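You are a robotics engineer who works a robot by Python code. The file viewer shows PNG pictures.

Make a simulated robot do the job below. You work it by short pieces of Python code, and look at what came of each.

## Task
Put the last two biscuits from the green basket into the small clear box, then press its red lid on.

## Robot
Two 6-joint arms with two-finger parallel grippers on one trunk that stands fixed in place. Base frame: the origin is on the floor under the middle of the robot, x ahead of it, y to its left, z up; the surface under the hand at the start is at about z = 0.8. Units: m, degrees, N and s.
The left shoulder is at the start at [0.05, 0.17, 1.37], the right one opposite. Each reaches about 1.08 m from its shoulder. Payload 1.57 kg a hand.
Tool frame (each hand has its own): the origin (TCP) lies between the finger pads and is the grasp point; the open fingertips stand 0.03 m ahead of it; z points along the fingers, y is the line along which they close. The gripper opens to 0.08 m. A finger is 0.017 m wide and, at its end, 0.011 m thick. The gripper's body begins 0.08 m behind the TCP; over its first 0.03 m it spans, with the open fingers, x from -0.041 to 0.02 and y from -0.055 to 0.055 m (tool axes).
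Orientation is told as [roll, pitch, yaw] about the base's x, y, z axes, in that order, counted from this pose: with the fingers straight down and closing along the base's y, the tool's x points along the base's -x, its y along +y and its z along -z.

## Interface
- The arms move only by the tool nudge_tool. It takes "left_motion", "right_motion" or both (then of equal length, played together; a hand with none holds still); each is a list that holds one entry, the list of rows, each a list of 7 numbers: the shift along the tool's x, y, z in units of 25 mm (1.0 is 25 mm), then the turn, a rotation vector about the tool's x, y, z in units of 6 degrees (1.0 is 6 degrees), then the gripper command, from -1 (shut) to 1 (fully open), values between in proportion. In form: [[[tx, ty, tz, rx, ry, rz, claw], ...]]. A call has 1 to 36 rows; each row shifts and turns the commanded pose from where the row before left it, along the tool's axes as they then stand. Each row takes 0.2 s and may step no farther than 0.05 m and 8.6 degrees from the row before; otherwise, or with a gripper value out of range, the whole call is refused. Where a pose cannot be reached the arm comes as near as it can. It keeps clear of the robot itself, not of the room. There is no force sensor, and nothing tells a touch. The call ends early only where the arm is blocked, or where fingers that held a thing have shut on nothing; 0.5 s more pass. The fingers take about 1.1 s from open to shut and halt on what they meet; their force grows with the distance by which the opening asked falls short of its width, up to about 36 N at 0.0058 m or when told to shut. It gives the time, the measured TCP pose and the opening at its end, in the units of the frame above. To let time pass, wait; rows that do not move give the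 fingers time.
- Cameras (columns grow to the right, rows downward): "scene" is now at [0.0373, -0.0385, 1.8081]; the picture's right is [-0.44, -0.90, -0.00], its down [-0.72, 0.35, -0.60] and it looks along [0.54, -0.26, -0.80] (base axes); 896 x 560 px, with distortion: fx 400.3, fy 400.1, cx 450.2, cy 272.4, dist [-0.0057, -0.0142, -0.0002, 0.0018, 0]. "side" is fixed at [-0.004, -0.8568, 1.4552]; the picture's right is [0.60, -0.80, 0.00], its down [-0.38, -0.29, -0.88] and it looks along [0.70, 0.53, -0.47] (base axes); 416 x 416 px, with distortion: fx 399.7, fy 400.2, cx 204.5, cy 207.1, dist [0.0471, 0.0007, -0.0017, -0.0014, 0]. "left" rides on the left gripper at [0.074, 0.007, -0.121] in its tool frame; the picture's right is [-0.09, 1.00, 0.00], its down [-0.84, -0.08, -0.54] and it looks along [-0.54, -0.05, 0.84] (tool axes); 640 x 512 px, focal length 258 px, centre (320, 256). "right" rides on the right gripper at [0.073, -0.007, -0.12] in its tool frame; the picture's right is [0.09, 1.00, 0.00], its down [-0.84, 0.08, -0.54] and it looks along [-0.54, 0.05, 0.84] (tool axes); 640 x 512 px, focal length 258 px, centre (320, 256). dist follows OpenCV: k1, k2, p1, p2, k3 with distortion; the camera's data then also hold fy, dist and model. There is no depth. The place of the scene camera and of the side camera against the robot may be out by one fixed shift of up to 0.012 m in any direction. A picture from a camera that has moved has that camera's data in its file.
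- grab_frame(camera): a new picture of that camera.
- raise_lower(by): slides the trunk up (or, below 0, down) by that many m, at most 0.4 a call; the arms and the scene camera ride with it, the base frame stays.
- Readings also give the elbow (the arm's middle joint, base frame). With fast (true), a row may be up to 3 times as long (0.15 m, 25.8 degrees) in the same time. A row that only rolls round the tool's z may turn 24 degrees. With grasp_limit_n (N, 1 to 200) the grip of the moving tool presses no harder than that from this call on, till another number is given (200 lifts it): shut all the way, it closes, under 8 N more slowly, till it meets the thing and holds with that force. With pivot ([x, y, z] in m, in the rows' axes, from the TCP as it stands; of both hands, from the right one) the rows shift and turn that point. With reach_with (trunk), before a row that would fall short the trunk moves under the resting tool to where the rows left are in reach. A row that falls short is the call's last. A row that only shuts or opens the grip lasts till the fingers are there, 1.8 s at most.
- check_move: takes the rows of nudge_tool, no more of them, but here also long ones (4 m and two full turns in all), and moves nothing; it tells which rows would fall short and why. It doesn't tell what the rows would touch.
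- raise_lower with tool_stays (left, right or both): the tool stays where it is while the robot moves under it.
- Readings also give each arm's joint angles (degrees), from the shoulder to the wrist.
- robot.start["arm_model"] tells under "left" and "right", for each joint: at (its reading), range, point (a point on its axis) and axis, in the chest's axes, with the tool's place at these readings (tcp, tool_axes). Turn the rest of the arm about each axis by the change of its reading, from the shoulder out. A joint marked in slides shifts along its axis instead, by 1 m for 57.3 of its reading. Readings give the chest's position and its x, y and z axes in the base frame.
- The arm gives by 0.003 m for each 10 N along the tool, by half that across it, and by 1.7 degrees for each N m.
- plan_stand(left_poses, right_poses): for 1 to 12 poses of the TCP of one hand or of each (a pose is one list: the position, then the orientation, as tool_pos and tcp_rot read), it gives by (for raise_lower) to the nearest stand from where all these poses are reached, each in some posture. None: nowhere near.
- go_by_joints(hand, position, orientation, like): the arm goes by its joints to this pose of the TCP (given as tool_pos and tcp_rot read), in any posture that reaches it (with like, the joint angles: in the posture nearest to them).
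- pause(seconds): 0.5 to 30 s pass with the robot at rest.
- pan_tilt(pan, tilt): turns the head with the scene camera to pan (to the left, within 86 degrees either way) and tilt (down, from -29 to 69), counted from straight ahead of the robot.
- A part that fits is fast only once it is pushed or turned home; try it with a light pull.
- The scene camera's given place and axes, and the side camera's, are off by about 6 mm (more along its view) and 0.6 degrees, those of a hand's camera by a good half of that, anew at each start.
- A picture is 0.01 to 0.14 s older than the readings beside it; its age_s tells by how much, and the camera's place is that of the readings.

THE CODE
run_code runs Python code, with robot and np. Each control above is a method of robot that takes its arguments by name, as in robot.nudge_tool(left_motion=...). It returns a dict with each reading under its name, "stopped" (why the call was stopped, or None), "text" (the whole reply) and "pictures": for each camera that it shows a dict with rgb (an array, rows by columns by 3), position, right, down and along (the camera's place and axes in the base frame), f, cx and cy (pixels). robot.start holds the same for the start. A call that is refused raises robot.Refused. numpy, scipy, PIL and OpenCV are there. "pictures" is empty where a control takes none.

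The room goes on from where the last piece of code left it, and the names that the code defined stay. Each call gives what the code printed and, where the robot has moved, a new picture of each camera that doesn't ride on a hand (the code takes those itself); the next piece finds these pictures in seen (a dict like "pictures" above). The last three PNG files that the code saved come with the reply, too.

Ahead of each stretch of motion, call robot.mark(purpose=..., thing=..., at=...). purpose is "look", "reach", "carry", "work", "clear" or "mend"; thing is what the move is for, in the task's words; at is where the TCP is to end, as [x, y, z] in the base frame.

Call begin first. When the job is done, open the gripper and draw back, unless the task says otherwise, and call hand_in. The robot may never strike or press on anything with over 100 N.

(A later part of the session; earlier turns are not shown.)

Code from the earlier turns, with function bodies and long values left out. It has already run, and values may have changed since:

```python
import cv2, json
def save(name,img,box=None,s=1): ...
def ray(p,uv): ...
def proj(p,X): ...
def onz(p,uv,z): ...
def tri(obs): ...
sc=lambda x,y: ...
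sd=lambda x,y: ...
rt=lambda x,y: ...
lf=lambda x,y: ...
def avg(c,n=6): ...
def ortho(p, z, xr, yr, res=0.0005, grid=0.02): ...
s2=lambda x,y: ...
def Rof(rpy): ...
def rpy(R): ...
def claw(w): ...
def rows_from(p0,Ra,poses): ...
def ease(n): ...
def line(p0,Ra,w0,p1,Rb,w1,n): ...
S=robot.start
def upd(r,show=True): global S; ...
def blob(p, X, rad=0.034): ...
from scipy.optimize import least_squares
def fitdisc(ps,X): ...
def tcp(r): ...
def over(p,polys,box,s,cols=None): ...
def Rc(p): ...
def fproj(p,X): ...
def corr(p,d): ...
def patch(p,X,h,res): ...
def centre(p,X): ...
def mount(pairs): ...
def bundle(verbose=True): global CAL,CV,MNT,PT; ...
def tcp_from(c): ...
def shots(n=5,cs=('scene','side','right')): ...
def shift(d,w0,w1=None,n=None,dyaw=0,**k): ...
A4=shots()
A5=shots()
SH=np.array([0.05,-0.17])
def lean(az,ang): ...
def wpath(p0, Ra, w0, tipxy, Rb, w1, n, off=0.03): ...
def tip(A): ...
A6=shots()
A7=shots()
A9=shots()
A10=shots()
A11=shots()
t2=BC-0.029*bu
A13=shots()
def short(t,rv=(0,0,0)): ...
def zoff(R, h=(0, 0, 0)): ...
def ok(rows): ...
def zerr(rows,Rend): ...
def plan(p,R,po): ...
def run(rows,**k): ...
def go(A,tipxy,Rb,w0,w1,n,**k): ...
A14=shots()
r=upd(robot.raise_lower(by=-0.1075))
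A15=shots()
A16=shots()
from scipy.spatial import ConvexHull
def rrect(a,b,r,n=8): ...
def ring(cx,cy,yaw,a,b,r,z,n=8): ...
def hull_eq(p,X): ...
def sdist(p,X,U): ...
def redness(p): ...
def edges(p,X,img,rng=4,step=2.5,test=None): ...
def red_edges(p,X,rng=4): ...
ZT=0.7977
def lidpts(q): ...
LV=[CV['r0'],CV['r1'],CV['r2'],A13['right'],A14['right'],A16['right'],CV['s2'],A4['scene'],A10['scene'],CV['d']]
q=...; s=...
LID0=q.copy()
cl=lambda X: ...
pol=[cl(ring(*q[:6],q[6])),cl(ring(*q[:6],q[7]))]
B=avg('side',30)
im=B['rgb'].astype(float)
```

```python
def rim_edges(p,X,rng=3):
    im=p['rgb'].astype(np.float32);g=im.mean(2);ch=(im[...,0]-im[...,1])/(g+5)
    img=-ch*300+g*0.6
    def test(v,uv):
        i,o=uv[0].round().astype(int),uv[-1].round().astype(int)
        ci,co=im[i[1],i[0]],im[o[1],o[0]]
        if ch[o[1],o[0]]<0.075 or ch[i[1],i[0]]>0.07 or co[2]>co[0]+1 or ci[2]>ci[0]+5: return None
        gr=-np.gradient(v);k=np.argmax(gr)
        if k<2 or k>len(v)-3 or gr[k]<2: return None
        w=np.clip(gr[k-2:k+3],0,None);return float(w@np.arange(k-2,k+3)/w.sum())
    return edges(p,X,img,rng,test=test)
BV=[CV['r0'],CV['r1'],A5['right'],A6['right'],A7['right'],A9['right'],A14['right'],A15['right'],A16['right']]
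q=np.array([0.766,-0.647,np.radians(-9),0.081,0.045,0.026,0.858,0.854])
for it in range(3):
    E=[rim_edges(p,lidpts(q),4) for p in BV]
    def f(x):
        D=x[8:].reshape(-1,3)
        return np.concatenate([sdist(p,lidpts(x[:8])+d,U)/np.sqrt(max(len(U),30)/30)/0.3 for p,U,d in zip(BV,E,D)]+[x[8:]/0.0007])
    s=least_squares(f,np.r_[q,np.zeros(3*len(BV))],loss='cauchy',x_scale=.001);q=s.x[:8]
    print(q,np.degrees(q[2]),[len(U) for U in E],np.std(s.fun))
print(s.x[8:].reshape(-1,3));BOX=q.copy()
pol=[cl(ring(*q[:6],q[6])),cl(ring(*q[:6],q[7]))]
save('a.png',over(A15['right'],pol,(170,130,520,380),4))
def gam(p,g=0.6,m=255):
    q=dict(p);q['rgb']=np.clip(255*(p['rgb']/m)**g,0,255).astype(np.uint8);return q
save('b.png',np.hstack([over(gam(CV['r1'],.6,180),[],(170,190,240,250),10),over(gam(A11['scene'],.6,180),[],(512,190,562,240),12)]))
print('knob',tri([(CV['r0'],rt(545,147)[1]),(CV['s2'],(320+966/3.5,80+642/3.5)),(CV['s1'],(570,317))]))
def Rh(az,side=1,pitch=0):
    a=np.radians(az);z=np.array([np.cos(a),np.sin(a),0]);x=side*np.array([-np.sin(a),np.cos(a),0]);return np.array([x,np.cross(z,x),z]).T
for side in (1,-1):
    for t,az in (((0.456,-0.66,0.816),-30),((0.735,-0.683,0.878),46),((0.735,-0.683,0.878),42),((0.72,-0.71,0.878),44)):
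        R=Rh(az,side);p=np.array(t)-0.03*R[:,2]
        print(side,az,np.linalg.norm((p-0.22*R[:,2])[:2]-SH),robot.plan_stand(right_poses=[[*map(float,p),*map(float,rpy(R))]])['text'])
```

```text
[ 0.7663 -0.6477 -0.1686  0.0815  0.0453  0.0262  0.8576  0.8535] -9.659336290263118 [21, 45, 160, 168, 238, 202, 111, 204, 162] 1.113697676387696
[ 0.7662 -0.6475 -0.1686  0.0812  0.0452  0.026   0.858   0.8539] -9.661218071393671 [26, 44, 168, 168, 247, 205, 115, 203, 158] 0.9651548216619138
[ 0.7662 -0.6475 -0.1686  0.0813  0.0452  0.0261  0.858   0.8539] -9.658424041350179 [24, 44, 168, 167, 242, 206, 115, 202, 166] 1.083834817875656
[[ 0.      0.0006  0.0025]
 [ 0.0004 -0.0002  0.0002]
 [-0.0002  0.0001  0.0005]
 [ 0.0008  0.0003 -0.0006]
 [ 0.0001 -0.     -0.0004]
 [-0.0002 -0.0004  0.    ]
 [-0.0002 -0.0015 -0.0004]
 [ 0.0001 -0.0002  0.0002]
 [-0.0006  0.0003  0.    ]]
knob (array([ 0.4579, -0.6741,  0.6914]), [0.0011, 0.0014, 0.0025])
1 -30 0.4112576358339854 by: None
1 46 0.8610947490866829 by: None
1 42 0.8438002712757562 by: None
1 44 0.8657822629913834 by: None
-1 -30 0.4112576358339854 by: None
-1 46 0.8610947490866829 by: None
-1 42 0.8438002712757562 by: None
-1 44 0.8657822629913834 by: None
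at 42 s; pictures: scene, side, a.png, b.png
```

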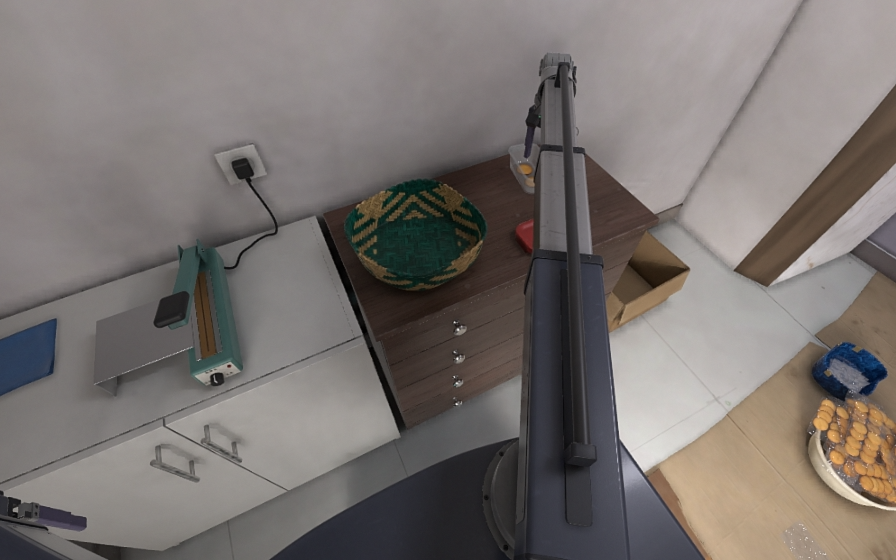

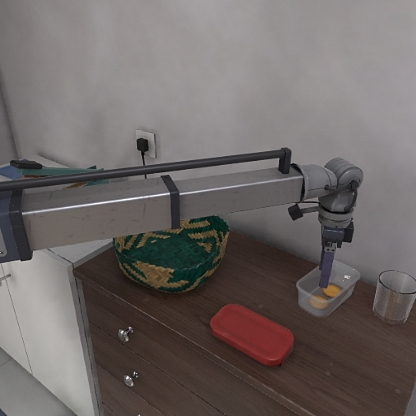

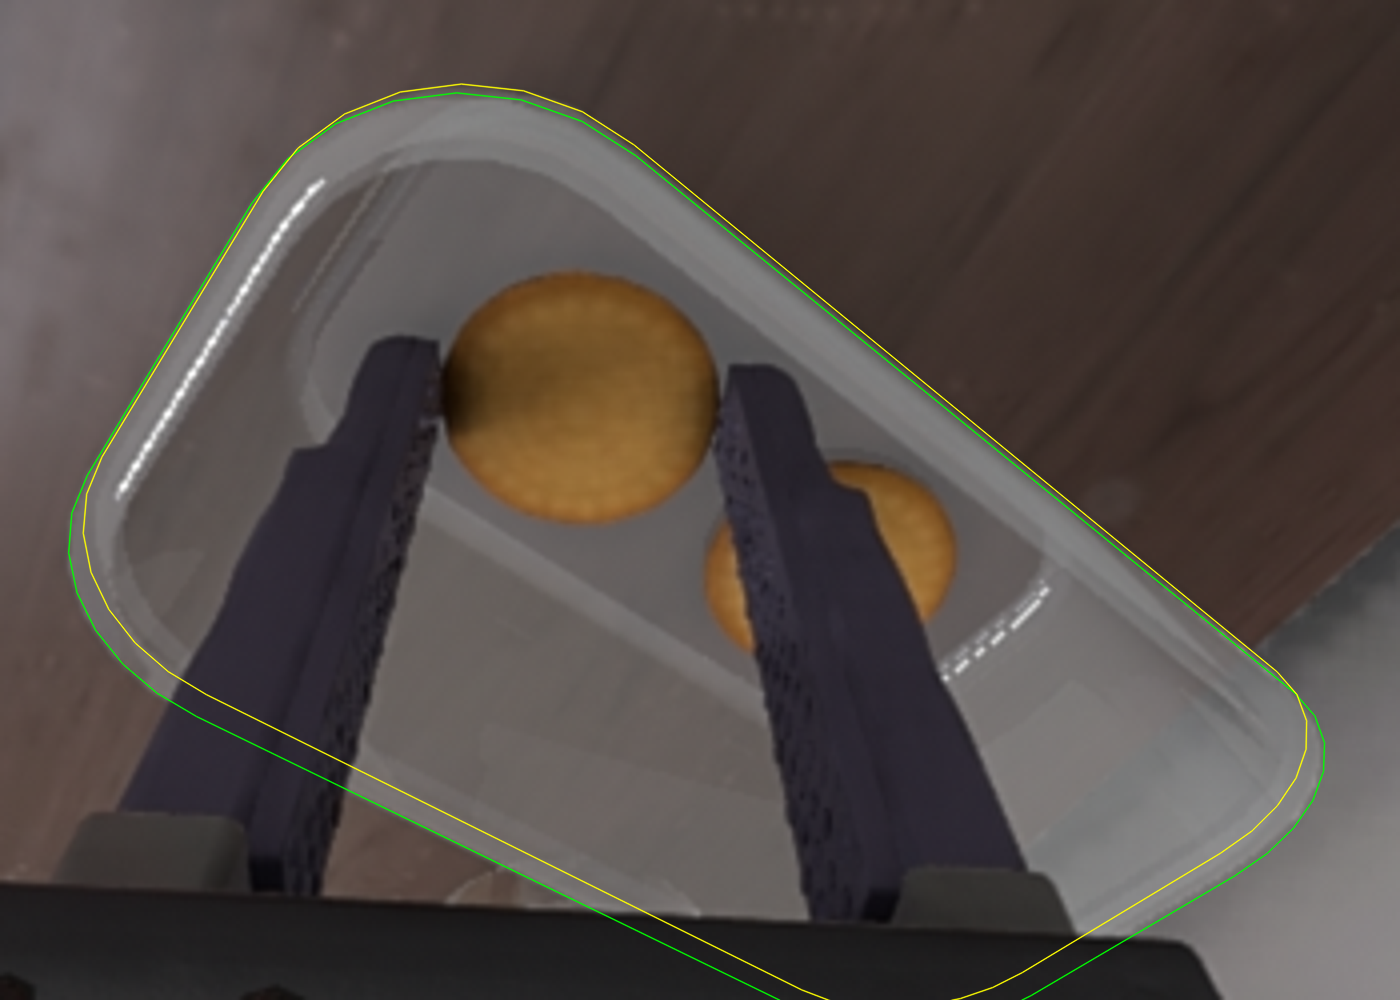

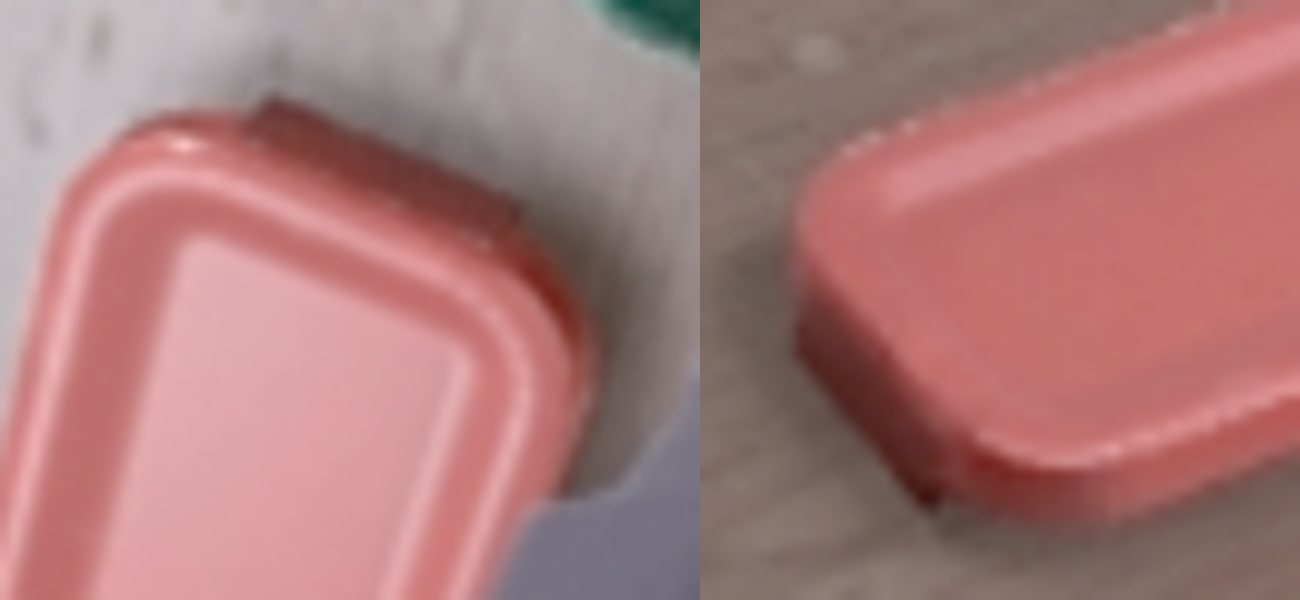

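```python
CP=np.array([*t2,A16['p'][2]]);CR=Rof([0,0,-67])
for z in (0.9076,0.8576,0.8076,0.7076,0.6576,0.6076,0.88):
    print(z,robot.plan_stand(right_poses=[[0.6,-0.5,z,0,0,-67]])['text'])
for side in (1,-1):
    for t,az in (((0.456,-0.66),-30),((0.456,-0.68),-25),((0.735,-0.683),46),((0.735,-0.683),36)):
        R=Rh(az,side)
        rows=rows_from(A16['p'],A16['R'],wpath(A16['p'],A16['R'],.05,t,R,.05,30))
        print(side,az,robot.check_move(right_motion=[rows])['text'])
        print([robot.plan_stand(right_poses=[[*map(float,np.array([*t,z])-0.03*R[:,2]),*map(float,rpy(R))]])['text'] for z in (1.1276,0.9276,0.8776,0.8276,0.7776)])
```

```text
0.9076 by: 0.0
0.8576 by: None
0.8076 by: -0.1
0.7076 by: -0.2
0.6576 by: None
0.6076 by: -0.3
0.88 by: None
1 -30 every row is in reach
['by: 0.0', 'by: -0.2', 'by: None', 'by: -0.3', 'by: None']
1 -25 every row is in reach
['by: 0.0', 'by: -0.2', 'by: None', 'by: -0.3', 'by: None']
1 46 every row is in reach
['by: None', 'by: None', 'by: None', 'by: None', 'by: None']
1 36 every row is in reach
['by: None', 'by: None', 'by: None', 'by: None', 'by: None']
-1 -30 right hand would fall short: row 27, 28, 29 (row 27: joint 6 at its end (1 is at the shoulder); short by 0.01 m and 3.0 degrees; another posture of the arm reaches the last pose; with reach_with the robot looks for a place from which the rows are in reach)
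['by: 0.0', 'by: -0.2', 'by: None', 'by: -0.3', 'by: None']
-1 -25 right hand would fall short: row 27, 28, 30 (row 27: joint 6 at its end (1 is at the shoulder); short by 0.011 m and 3.0 degrees; another posture of the arm reaches the last pose; with reach_with the robot looks for a place from which the rows are in reach)
['by: 0.0', 'by: -0.2', 'by: None', 'by: -0.3', 'by: None']
-1 46 right hand would fall short: row 11, 12, 13, 14, 15, 16, 17, 18, 19, 20, 21, 22, 23, 24, 25, 26, 27, 28, 30 (row 11: joint 5 at its end (1 is at the shoulder); short by 0.012 m and 6.0 degrees; another posture of the arm reaches the last pose; with reach_with the robot looks for a place from which the rows are in reach)
['by: None', 'by: None', 'by: None', 'by: None', 'by: None']
-1 36 right hand would fall short: row 11, 12, 13, 14, 15, 16, 17, 18, 19, 20, 21, 22, 23, 24, 25, 26, 27, 28, 29, 30 (row 11: joint 5 at its end (1 is at the shoulder); short by 0.007 m and 3.0 degrees; another posture of the arm reaches the last pose; with reach_with the robot looks for a place from which the rows are in reach)
['by: None', 'by: None', 'by: None', 'by: None', 'by: None']
at 42 s; pictures: scene, side
```

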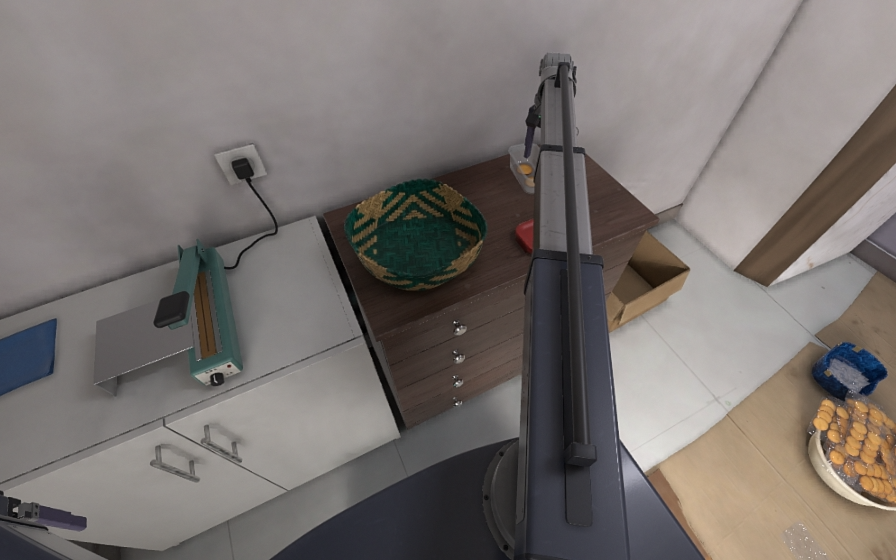

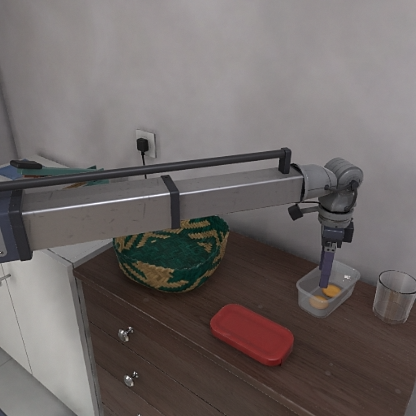

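```python
print(onz(CV['r1'],(197,199),ZT),onz(CV['r1'],(221.7,210.2),ZT),onz(A11['scene'],(512+97/12-.5,190+352/12-.5),ZT),onz(A11['scene'],(512+232/12-.5,190+515/12-.5),ZT),onz(CV['d'],(200+80.5-.5,290+75.5-.5),ZT))
for rr,bend in ((0.6,100),(0.6,90),(0.6,70),(0.82,60),(0.86,60),(0.75,100)):
    W=np.array([*(SH+rr*np.array([np.cos(np.radians(-54)),np.sin(np.radians(-54))])),1.1276]);R=Rh(-54+bend)
    print(rr,bend,robot.plan_stand(right_poses=[[*map(float,W+0.22*R[:,2]),*map(float,rpy(R))]])['text'])
def follow(po,**k):
    # po: poses from the tracked commanded pose
    global CP,CR,CW
    rows=rows_from(CP,CR,po)
    p,R=tcp(S);dz=(p-0.22*R[:,2])[2]-(CP-0.22*CR[:,2])[2]
    t=robot.check_move(right_motion=[rows_from(p,R,[(q+[0,0,dz],Q,w) for q,Q,w in po])])['text']
    assert 'every row' in t,t
    r=run(rows,**k)
    CP,CR,CW=po[-1]
    if r['stopped'] or 'out of reach' in r['text']: CP,CR=tcp(S)
    return r
def goto(tipxy,Rb,w1,n,**k): return follow(wpath(CP,CR,CW,tipxy,Rb,w1,n),**k)
def lift(by):
    global CP,CR
    r=upd(robot.raise_lower(by=float(by)));CP=CP+[0,0,by]
    if r['stopped']: CP,CR=tcp(S)
    return r
CW=0.052
st=LID0[:2]+[0.0395,0.0635]
robot.mark(purpose='reach',thing='red lid',at=[*map(float,st),0.839])
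goto(st,Rof([0,0,-145.3]),0.08,15)
A17=shots();print(tip(A17),st)
pol=[cl(ring(*LID0[:6],LID0[6])),cl(ring(*LID0[:6],LID0[7]))]
for sg in (1,-1):
    F=A17['p']+np.array([[.0085,sg*.04,.03],[.0085,sg*.051,.03],[-.0085,sg*.051,.03],[-.0085,sg*.04,.03]])@A17['R'].T;F[:,2]=LID0[6];pol.append(cl(F))
save('a.png',over(A17['right'],pol,(120,120,520,380),3.3))
```

```text
[ 0.5258 -0.4877  0.7977] [ 0.574  -0.4885  0.7977] [ 0.5743 -0.4883  0.7977] [ 0.5252 -0.4883  0.7977] [ 0.5274 -0.6538  0.7977]
0.6 100 by: 0.0
0.6 90 by: 0.0
0.6 70 by: 0.0
0.82 60 by: None
0.86 60 by: None
0.75 100 by: 0.0
stop None t 45.1 R [0.5915, -0.5059, 0.9093] [-0.2, -0.1, -145.0] 0.0787 [31.8, 0.0, 6.7, 6.9, 0.0, -90.2, 113.3] chest [-0.0003, -0.0003, 1.1269]
tcp est [ 0.5904 -0.5057  0.9078] [  -0.1719   -0.0788 -145.0386] cam-based [ 0.5893 -0.5054  0.9062] head z 1.5668
[ 0.5903 -0.5056  0.8778] [ 0.5907 -0.5072]
at 45 s; pictures: scene, side, a.png
```

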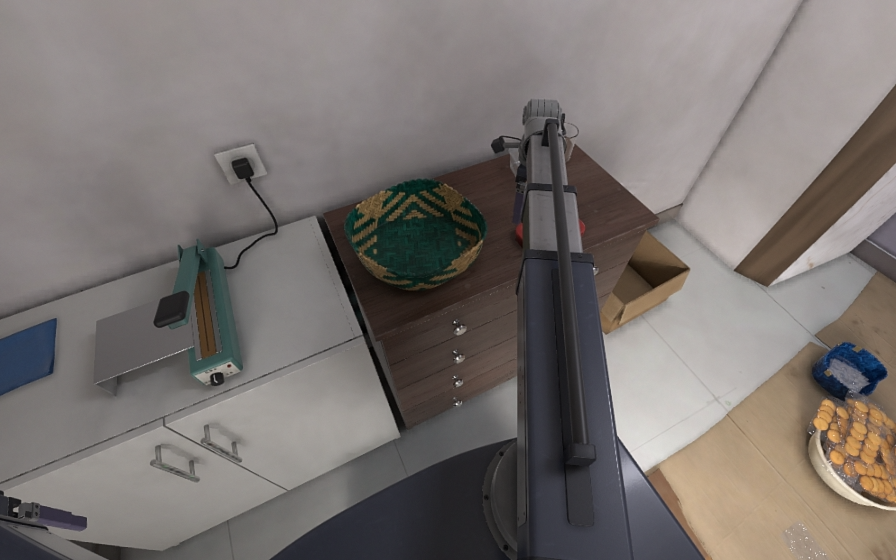

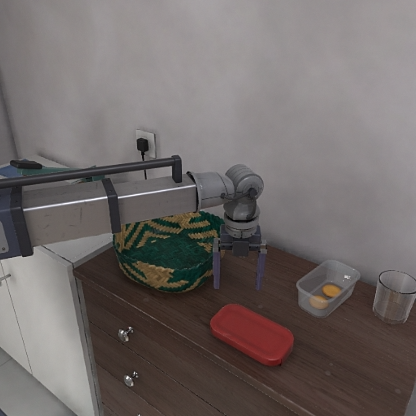

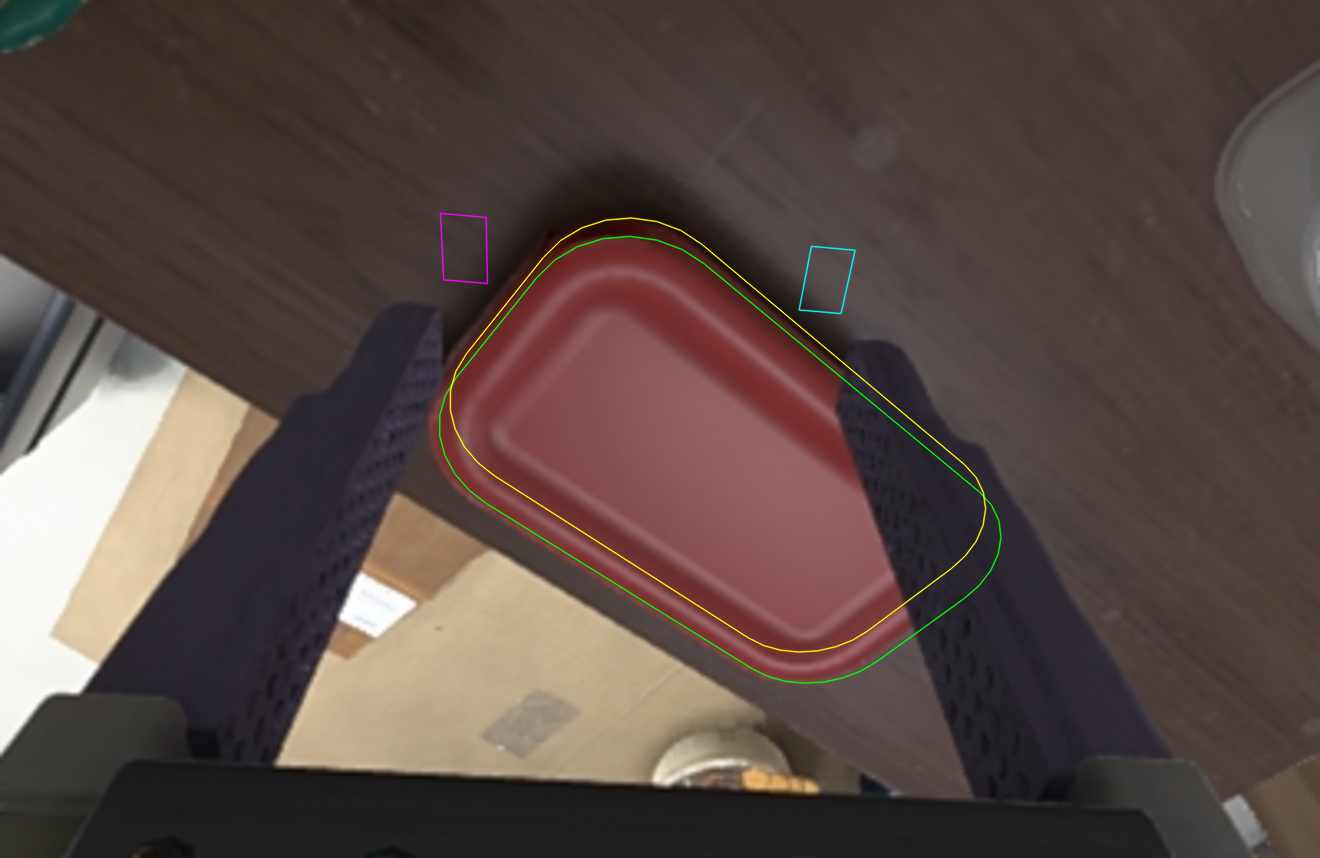

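```python
r=lift(-0.071);assert r['stopped'] is None
A18=shots()
robot.mark(purpose='work',thing='red lid',at=[0.525,-0.620,0.837])
goto((0.547,-0.580),Rof([0,0,-141.5]),0.08,10)
A19=shots()
def fitlid(views,q0,rng=5,free=3):
    q=np.array(q0,float)
    for it in range(4):
        E=[red_edges(p,lidpts(q),rng if it<2 else 3) for p in views]
        f=lambda x:np.concatenate([sdist(p,lidpts(np.r_[x,q[free:]]),U) for p,U in zip(views,E) if len(U)])
        s=least_squares(f,q[:free],loss='cauchy',f_scale=0.6,x_scale=.001);q[:free]=s.x
    print('lid',q[:2],np.degrees(q[2]),q[3:],[len(U) for U in E],round(np.std(s.fun),2));return q
q18=fitlid([A18['right']],LID0)
q0=LID0.copy();q0[:3]=[0.547-0.029,-0.580-0.059,np.radians(93)]
q19=fitlid([A19['right']],q0,9);fitlid([A19['side']],q19)
lp=lambda q:[cl(ring(*q[:6],q[6])),cl(ring(*q[:6],q[7]))]
edge=np.array([[0.4703,y,ZT] for y in np.linspace(-0.8,-0.5,5)])
save('a.png',over(A18['right'],lp(q18)+[edge],(120,120,520,380),3));save('b.png',over(A19['right'],lp(q19)+[edge],(120,120,520,380),3))
```

```text
stop None t 46.5 R [0.5904, -0.5061, 0.8371] [-0.2, -0.1, -145.0] 0.0787 [31.8, 0.0, 6.7, 6.9, 0.0, -90.2, 113.2] chest [0.0004, 0.0011, 1.0558]
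tcp est [ 0.5908 -0.5066  0.8363] [  -0.2134   -0.1158 -145.0838] cam-based [ 0.5912 -0.5072  0.8354] head z 1.4957
stop None t 49.0 R [0.5485, -0.5776, 0.8364] [-0.1, -0.2, -141.3] 0.0787 [39.3, 0.0, 6.9, 7.1, -0.2, -90.2, 102.0] chest [0.0004, 0.001, 1.0557]
tcp est [ 0.5481 -0.5782  0.8362] [  -0.1491   -0.2795 -141.2914] cam-based [ 0.5477 -0.5787  0.8359] head z 1.4956
lid [ 0.55   -0.5704] 89.23814478533198 [0.0844 0.0486 0.0299 0.8247 0.8102] [88] 1.11
lid [ 0.5213 -0.6387] 97.68546103200637 [0.0844 0.0486 0.0299 0.8247 0.8102] [94] 0.6
lid [ 0.5167 -0.6396] 98.17825007843035 [0.0844 0.0486 0.0299 0.8247 0.8102] [84] 0.55
at 49 s; pictures: scene, side, a.png, b.png
```

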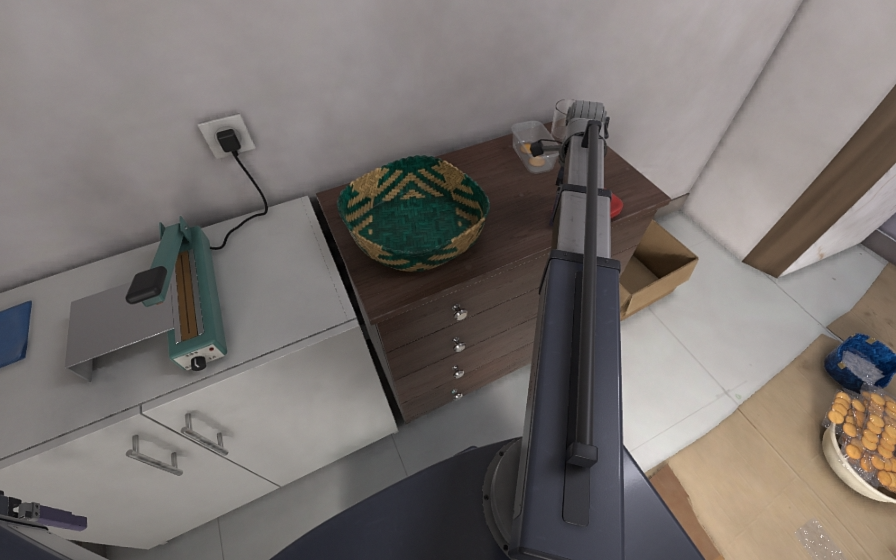

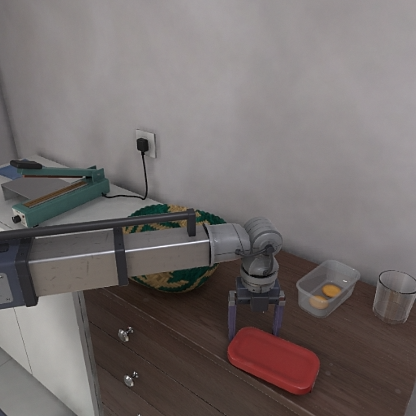

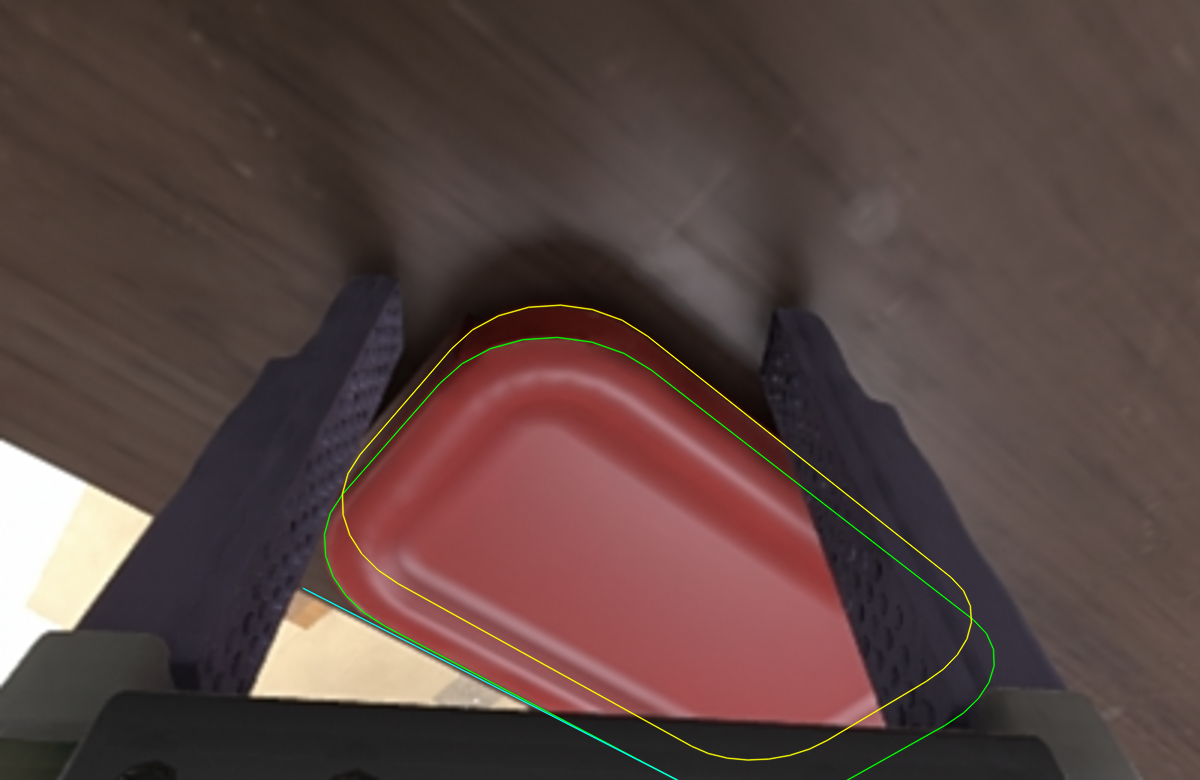

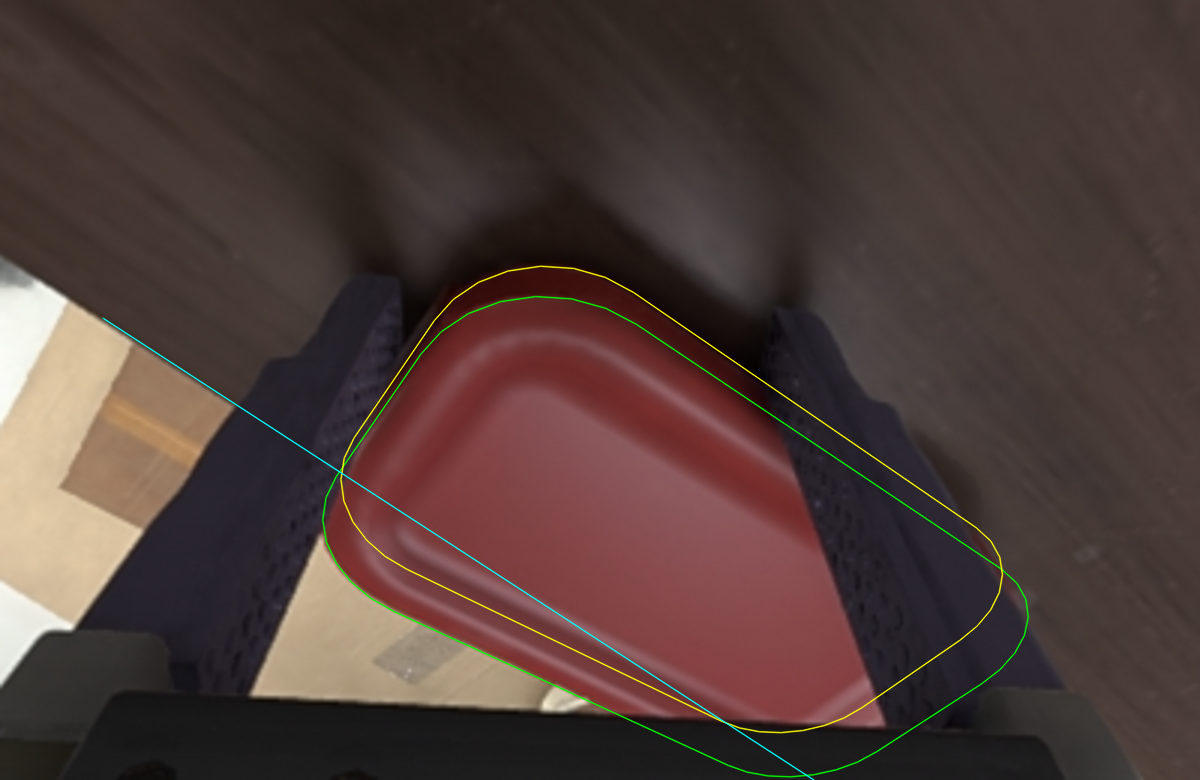

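```python
robot.mark(purpose='work',thing='red lid',at=[0.525,-0.641,0.837])
goto((0.525,-0.641),Rof([0,0,-141.5]),0.08,8)
A20=shots()
q0=q19.copy();q0[:2]+=[-0.022,-0.061]
q20=fitlid([A20['right']],q0,9);fitlid([A20['side']],q20)
save('a.png',over(A20['right'],lp(q20)+[edge],(120,120,520,380),3))
for rr in (0.40,0.405,0.41,0.415,0.42):
    R=Rh(-27);W=SH+rr*np.array([np.cos(np.radians(-66)),np.sin(np.radians(-66))])
    rows=rows_from(A20['p'],A20['R'],wpath(A20['p'],A20['R'],.08,W+0.25*R[:2,2],R,.05,24))
    print(rr,robot.check_move(right_motion=[rows])['text'])
```

```text
stop None t 50.9 R [0.5245, -0.6395, 0.8378] [-0.1, -0.2, -141.3] 0.0787 [44.6, 0.0, 7.6, 7.8, -0.2, -90.2, 96.7] chest [0.0004, 0.0009, 1.0557]
tcp est [ 0.525  -0.6398  0.8366] [  -0.0976   -0.2316 -141.3527] cam-based [ 0.5255 -0.6401  0.8354] head z 1.4956
lid [ 0.4977 -0.7002] 97.24568162532844 [0.0844 0.0486 0.0299 0.8247 0.8102] [96] 0.58
lid [ 0.4947 -0.7012] 96.89190278079789 [0.0844 0.0486 0.0299 0.8247 0.8102] [72] 0.3
0.4 right hand would fall short: row 22, 24 (row 22: joint 2, 3 at its end (1 is at the shoulder); short by 0.006 m and 1.0 degrees; no clear posture reaches the last pose from here; it does with the tool turned by [0.0, 0.0, 15.0] degrees about the base axes; with reach_with the robot looks for a place from which the rows are in reach)
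0.405 every row is in reach
0.41 every row is in reach
0.415 every row is in reach
0.42 every row is in reach
at 51 s; pictures: scene, side, a.png
```

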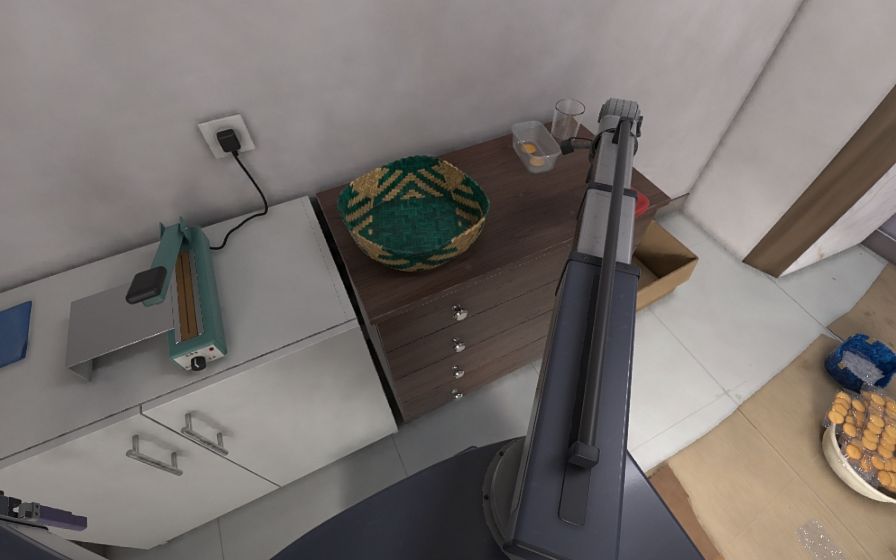

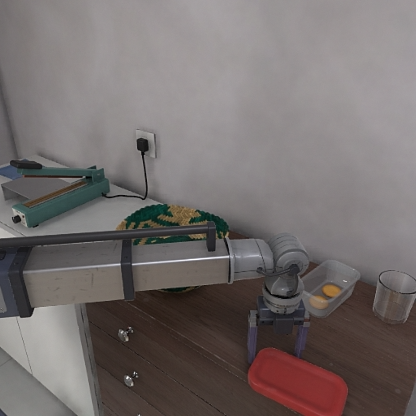

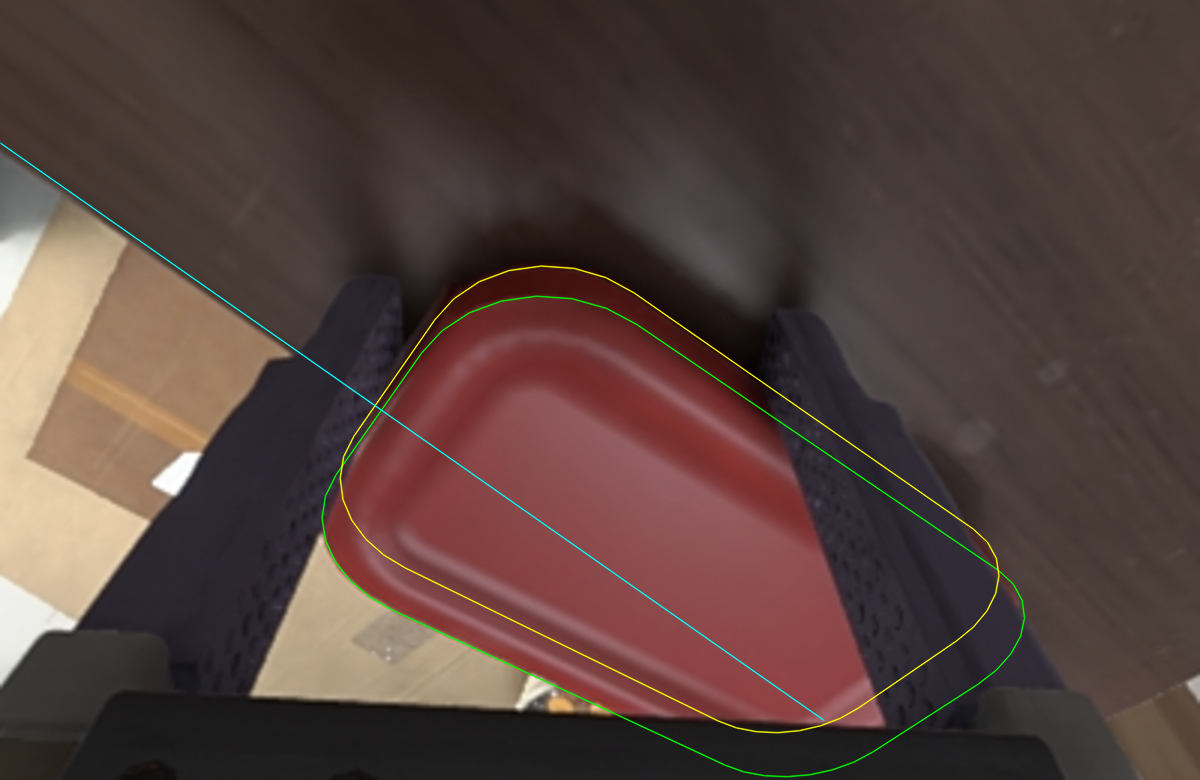

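```python
robot.mark(purpose='clear',thing='red lid',at=[0.527,-0.638,0.871])
goto((0.5272,-0.6375),CR,0.08,1)
lift(0.035)
A21=shots()
q21=fitlid([A21['right']],q20)
LC=np.array([0.497,-0.7005]);th=np.radians(7.1);la=np.array([-np.sin(th),np.cos(th)]);lb=np.array([np.cos(th),np.sin(th)])
pre=LC+0.028*la-0.068*lb;grip=LC+0.022*la-0.040*lb
po=wpath(CP,CR,CW,pre,Rh(-30),0.04,20)
print([round(min((q+Q@np.array([sx*.0085,sy*(w/2+.011),.03]))[2] for sx in(1,-1) for sy in(1,-1)),3) for q,Q,w in po])
robot.mark(purpose='reach',thing='red lid',at=[*map(float,grip-0.03*Rh(-30)[:2,2]),0.816])
follow(po)
A22=shots();print(tip(A22),pre,A22['R'])
save('a.png',A22['right']['rgb'],None,1.5)
```

```text
stop None t 51.5 R [0.5269, -0.6368, 0.8364] [-0.1, -0.2, -141.4] 0.0787 [44.3, 0.0, 7.6, 7.7, -0.2, -90.1, 97.1] chest [0.0004, 0.001, 1.0557]
stop None t 52.6 R [0.5273, -0.6367, 0.8729] [-0.1, -0.2, -141.3] 0.0787 [44.3, 0.0, 7.6, 7.7, -0.2, -90.1, 97.1] chest [-0.0008, -0.0005, 1.092]
tcp est [ 0.5276 -0.6373  0.8711] [  -0.0939   -0.2348 -141.3054] cam-based [ 0.5279 -0.6379  0.8693] head z 1.5306
lid [ 0.4987 -0.7008] 97.4259703165675 [0.0844 0.0486 0.0299 0.8247 0.8102] [119] 0.66
[np.float64(0.841), np.float64(0.84), np.float64(0.838), np.float64(0.837), np.float64(0.837), np.float64(0.84), np.float64(0.845), np.float64(0.855), np.float64(0.868), np.float64(0.886), np.float64(0.907), np.float64(0.93), np.float64(0.955), np.float64(0.979), np.float64(1.002), np.float64(1.022), np.float64(1.038), np.float64(1.051), np.float64(1.058), np.float64(1.061)]
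stop None t 57.9 R [0.4008, -0.6668, 1.0915] [89.9, 0.2, -120.1] 0.0398 [67.5, 0.0, 0.4, 0.6, 90.0, -37.5, 0.1] chest [-0.0012, -0.0003, 1.0921]
tcp est [ 0.4005 -0.6664  1.0918] [  89.9488    0.2082 -120.1291] cam-based [ 0.4002 -0.6659  1.092 ] head z 1.5307
[ 0.4265 -0.6814  1.0917] [ 0.4261 -0.6811] [[ 0.5019 -0.0011  0.8649]
 [ 0.8649 -0.0036 -0.5019]
 [ 0.0036  1.     -0.0009]]
at 58 s; pictures: scene, side, a.png
```

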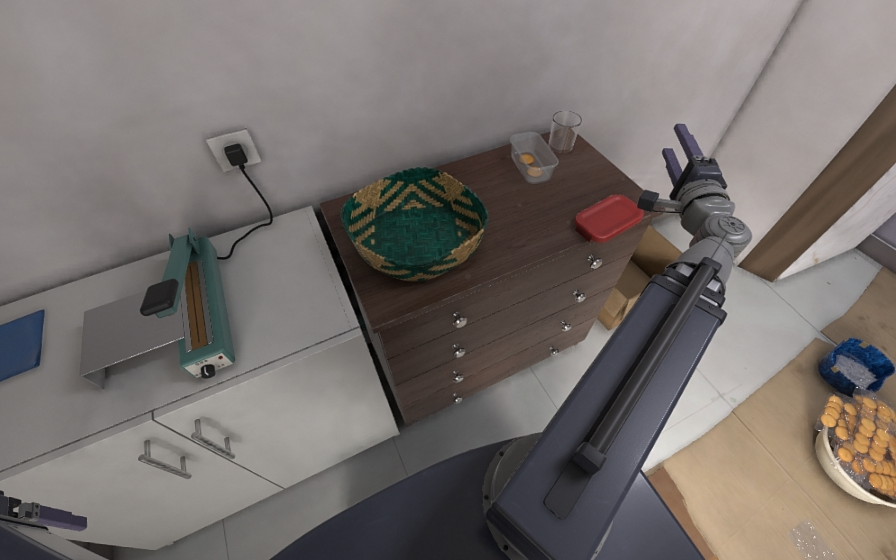

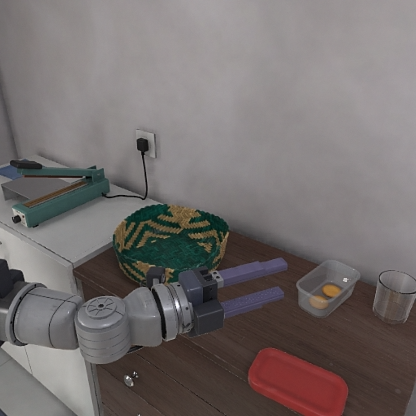

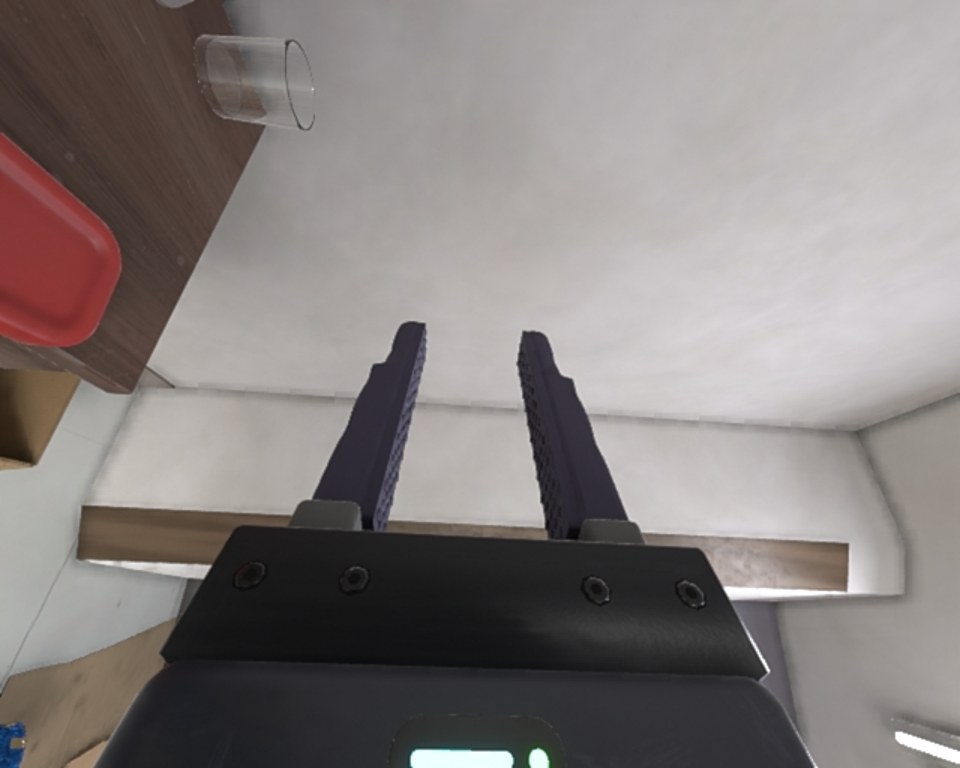

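```python
fitlid([A22['right']],q21);fitlid([A22['scene']],q21)
lift(-0.276)
A23=shots(8);print(tip(A23))
def up(im): return np.rot90(im,1).copy()
q23=q20.copy()
save('a.png',up(over(gam(A23['right'],.7),[],(220,60,420,400),4)))
save('b.png',up(over(gam(A23['right'],.7),lp(q23)+[edge]+lp(BOX),(220,60,420,400),4)))
```

```text
lid [ 0.4969 -0.702 ] 97.70462355181424 [0.0844 0.0486 0.0299 0.8247 0.8102] [84] 0.41
lid [ 0.4945 -0.6979] 97.4419795331285 [0.0844 0.0486 0.0299 0.8247 0.8102] [68] 0.84
stop None t 61.6 R [0.4002, -0.6663, 0.8155] [89.9, 0.2, -120.1] 0.0398 [67.4, 0.0, 0.5, 0.6, 90.0, -37.4, 0.2] chest [-0.0007, -0.0005, 0.8161]
tcp est [ 0.4008 -0.6665  0.8155] [  89.9276    0.1806 -120.0959] cam-based [ 0.4015 -0.6666  0.8156] head z 1.2549
[ 0.4268 -0.6815  0.8155]
at 62 s; pictures: scene, side, a.png, b.png
```

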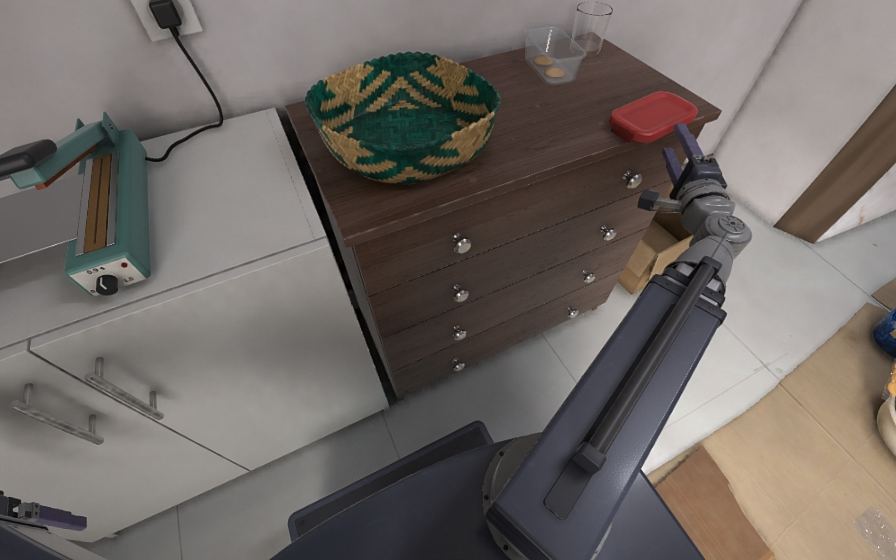

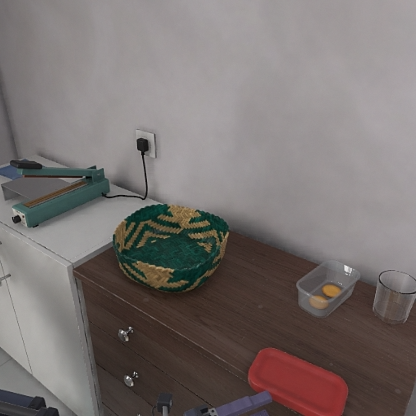

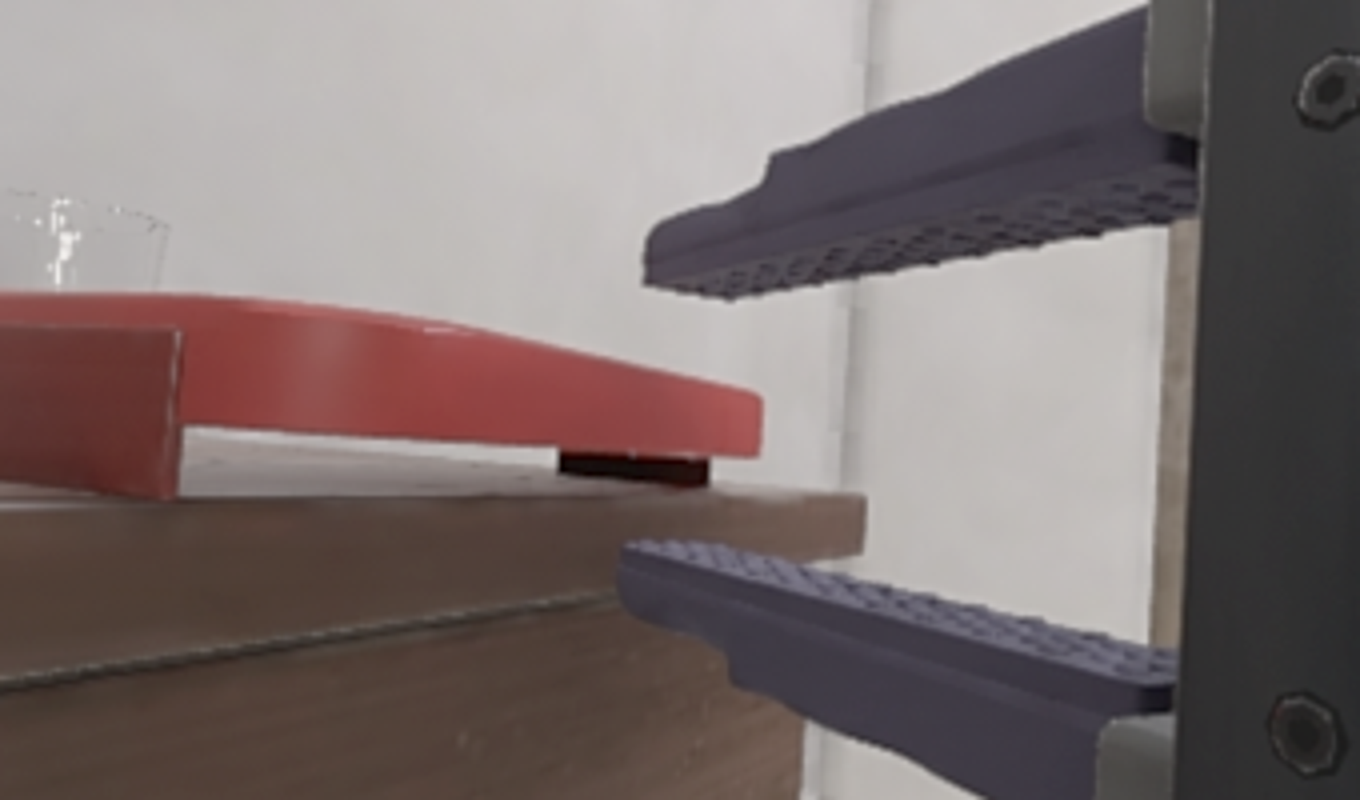

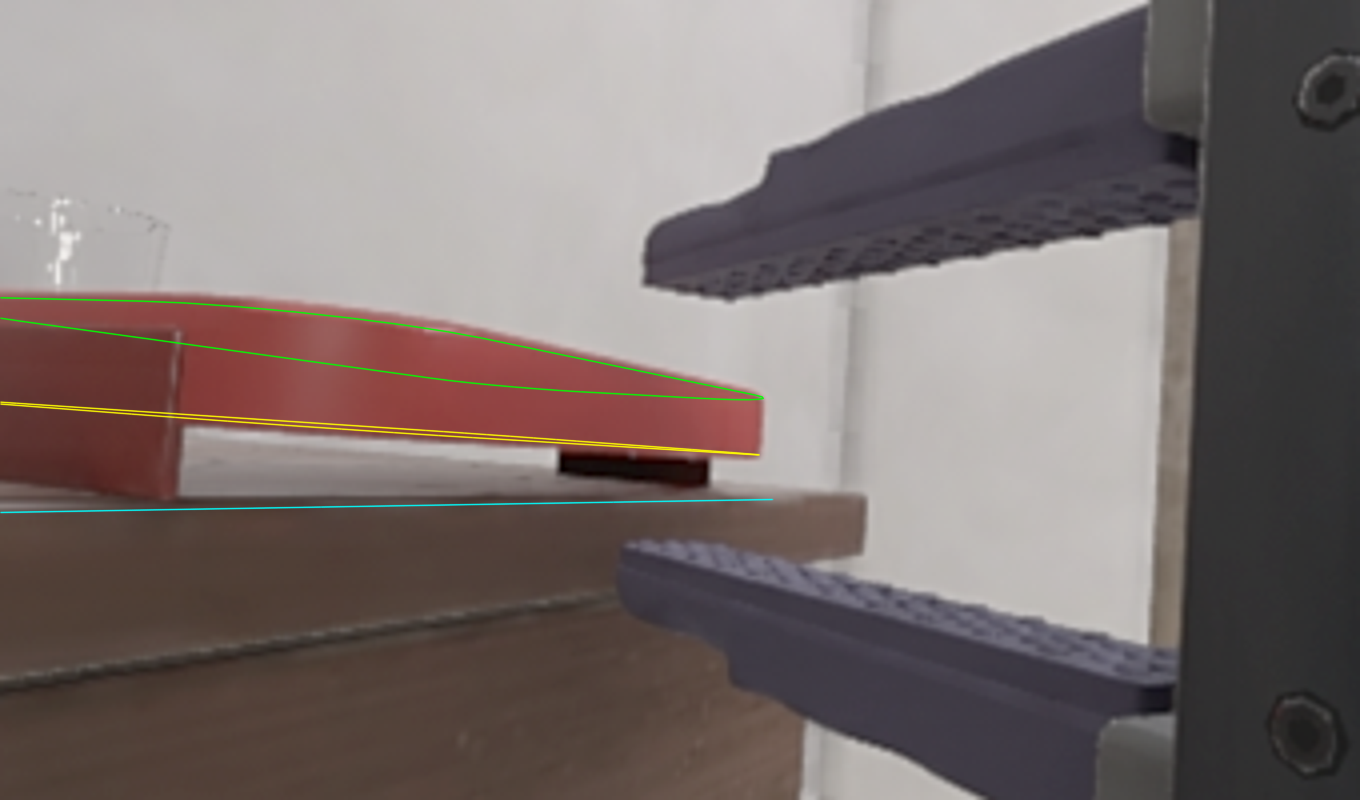

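```python
B=dict(A23['right']);B['rgb']=avg('right',24)['rgb']
save('a.png',up(over(gam(B,.6,200),[],(270,0,370,140),10)))
save('b.png',up(over(gam(B,.45,120),[],(288,190,328,260),20)))
save('c.png',over(gam(A23['scene'],.7,200),[],(510,10,730,190),6))
```

```text
at 62 s; pictures: a.png, b.png, c.png
```

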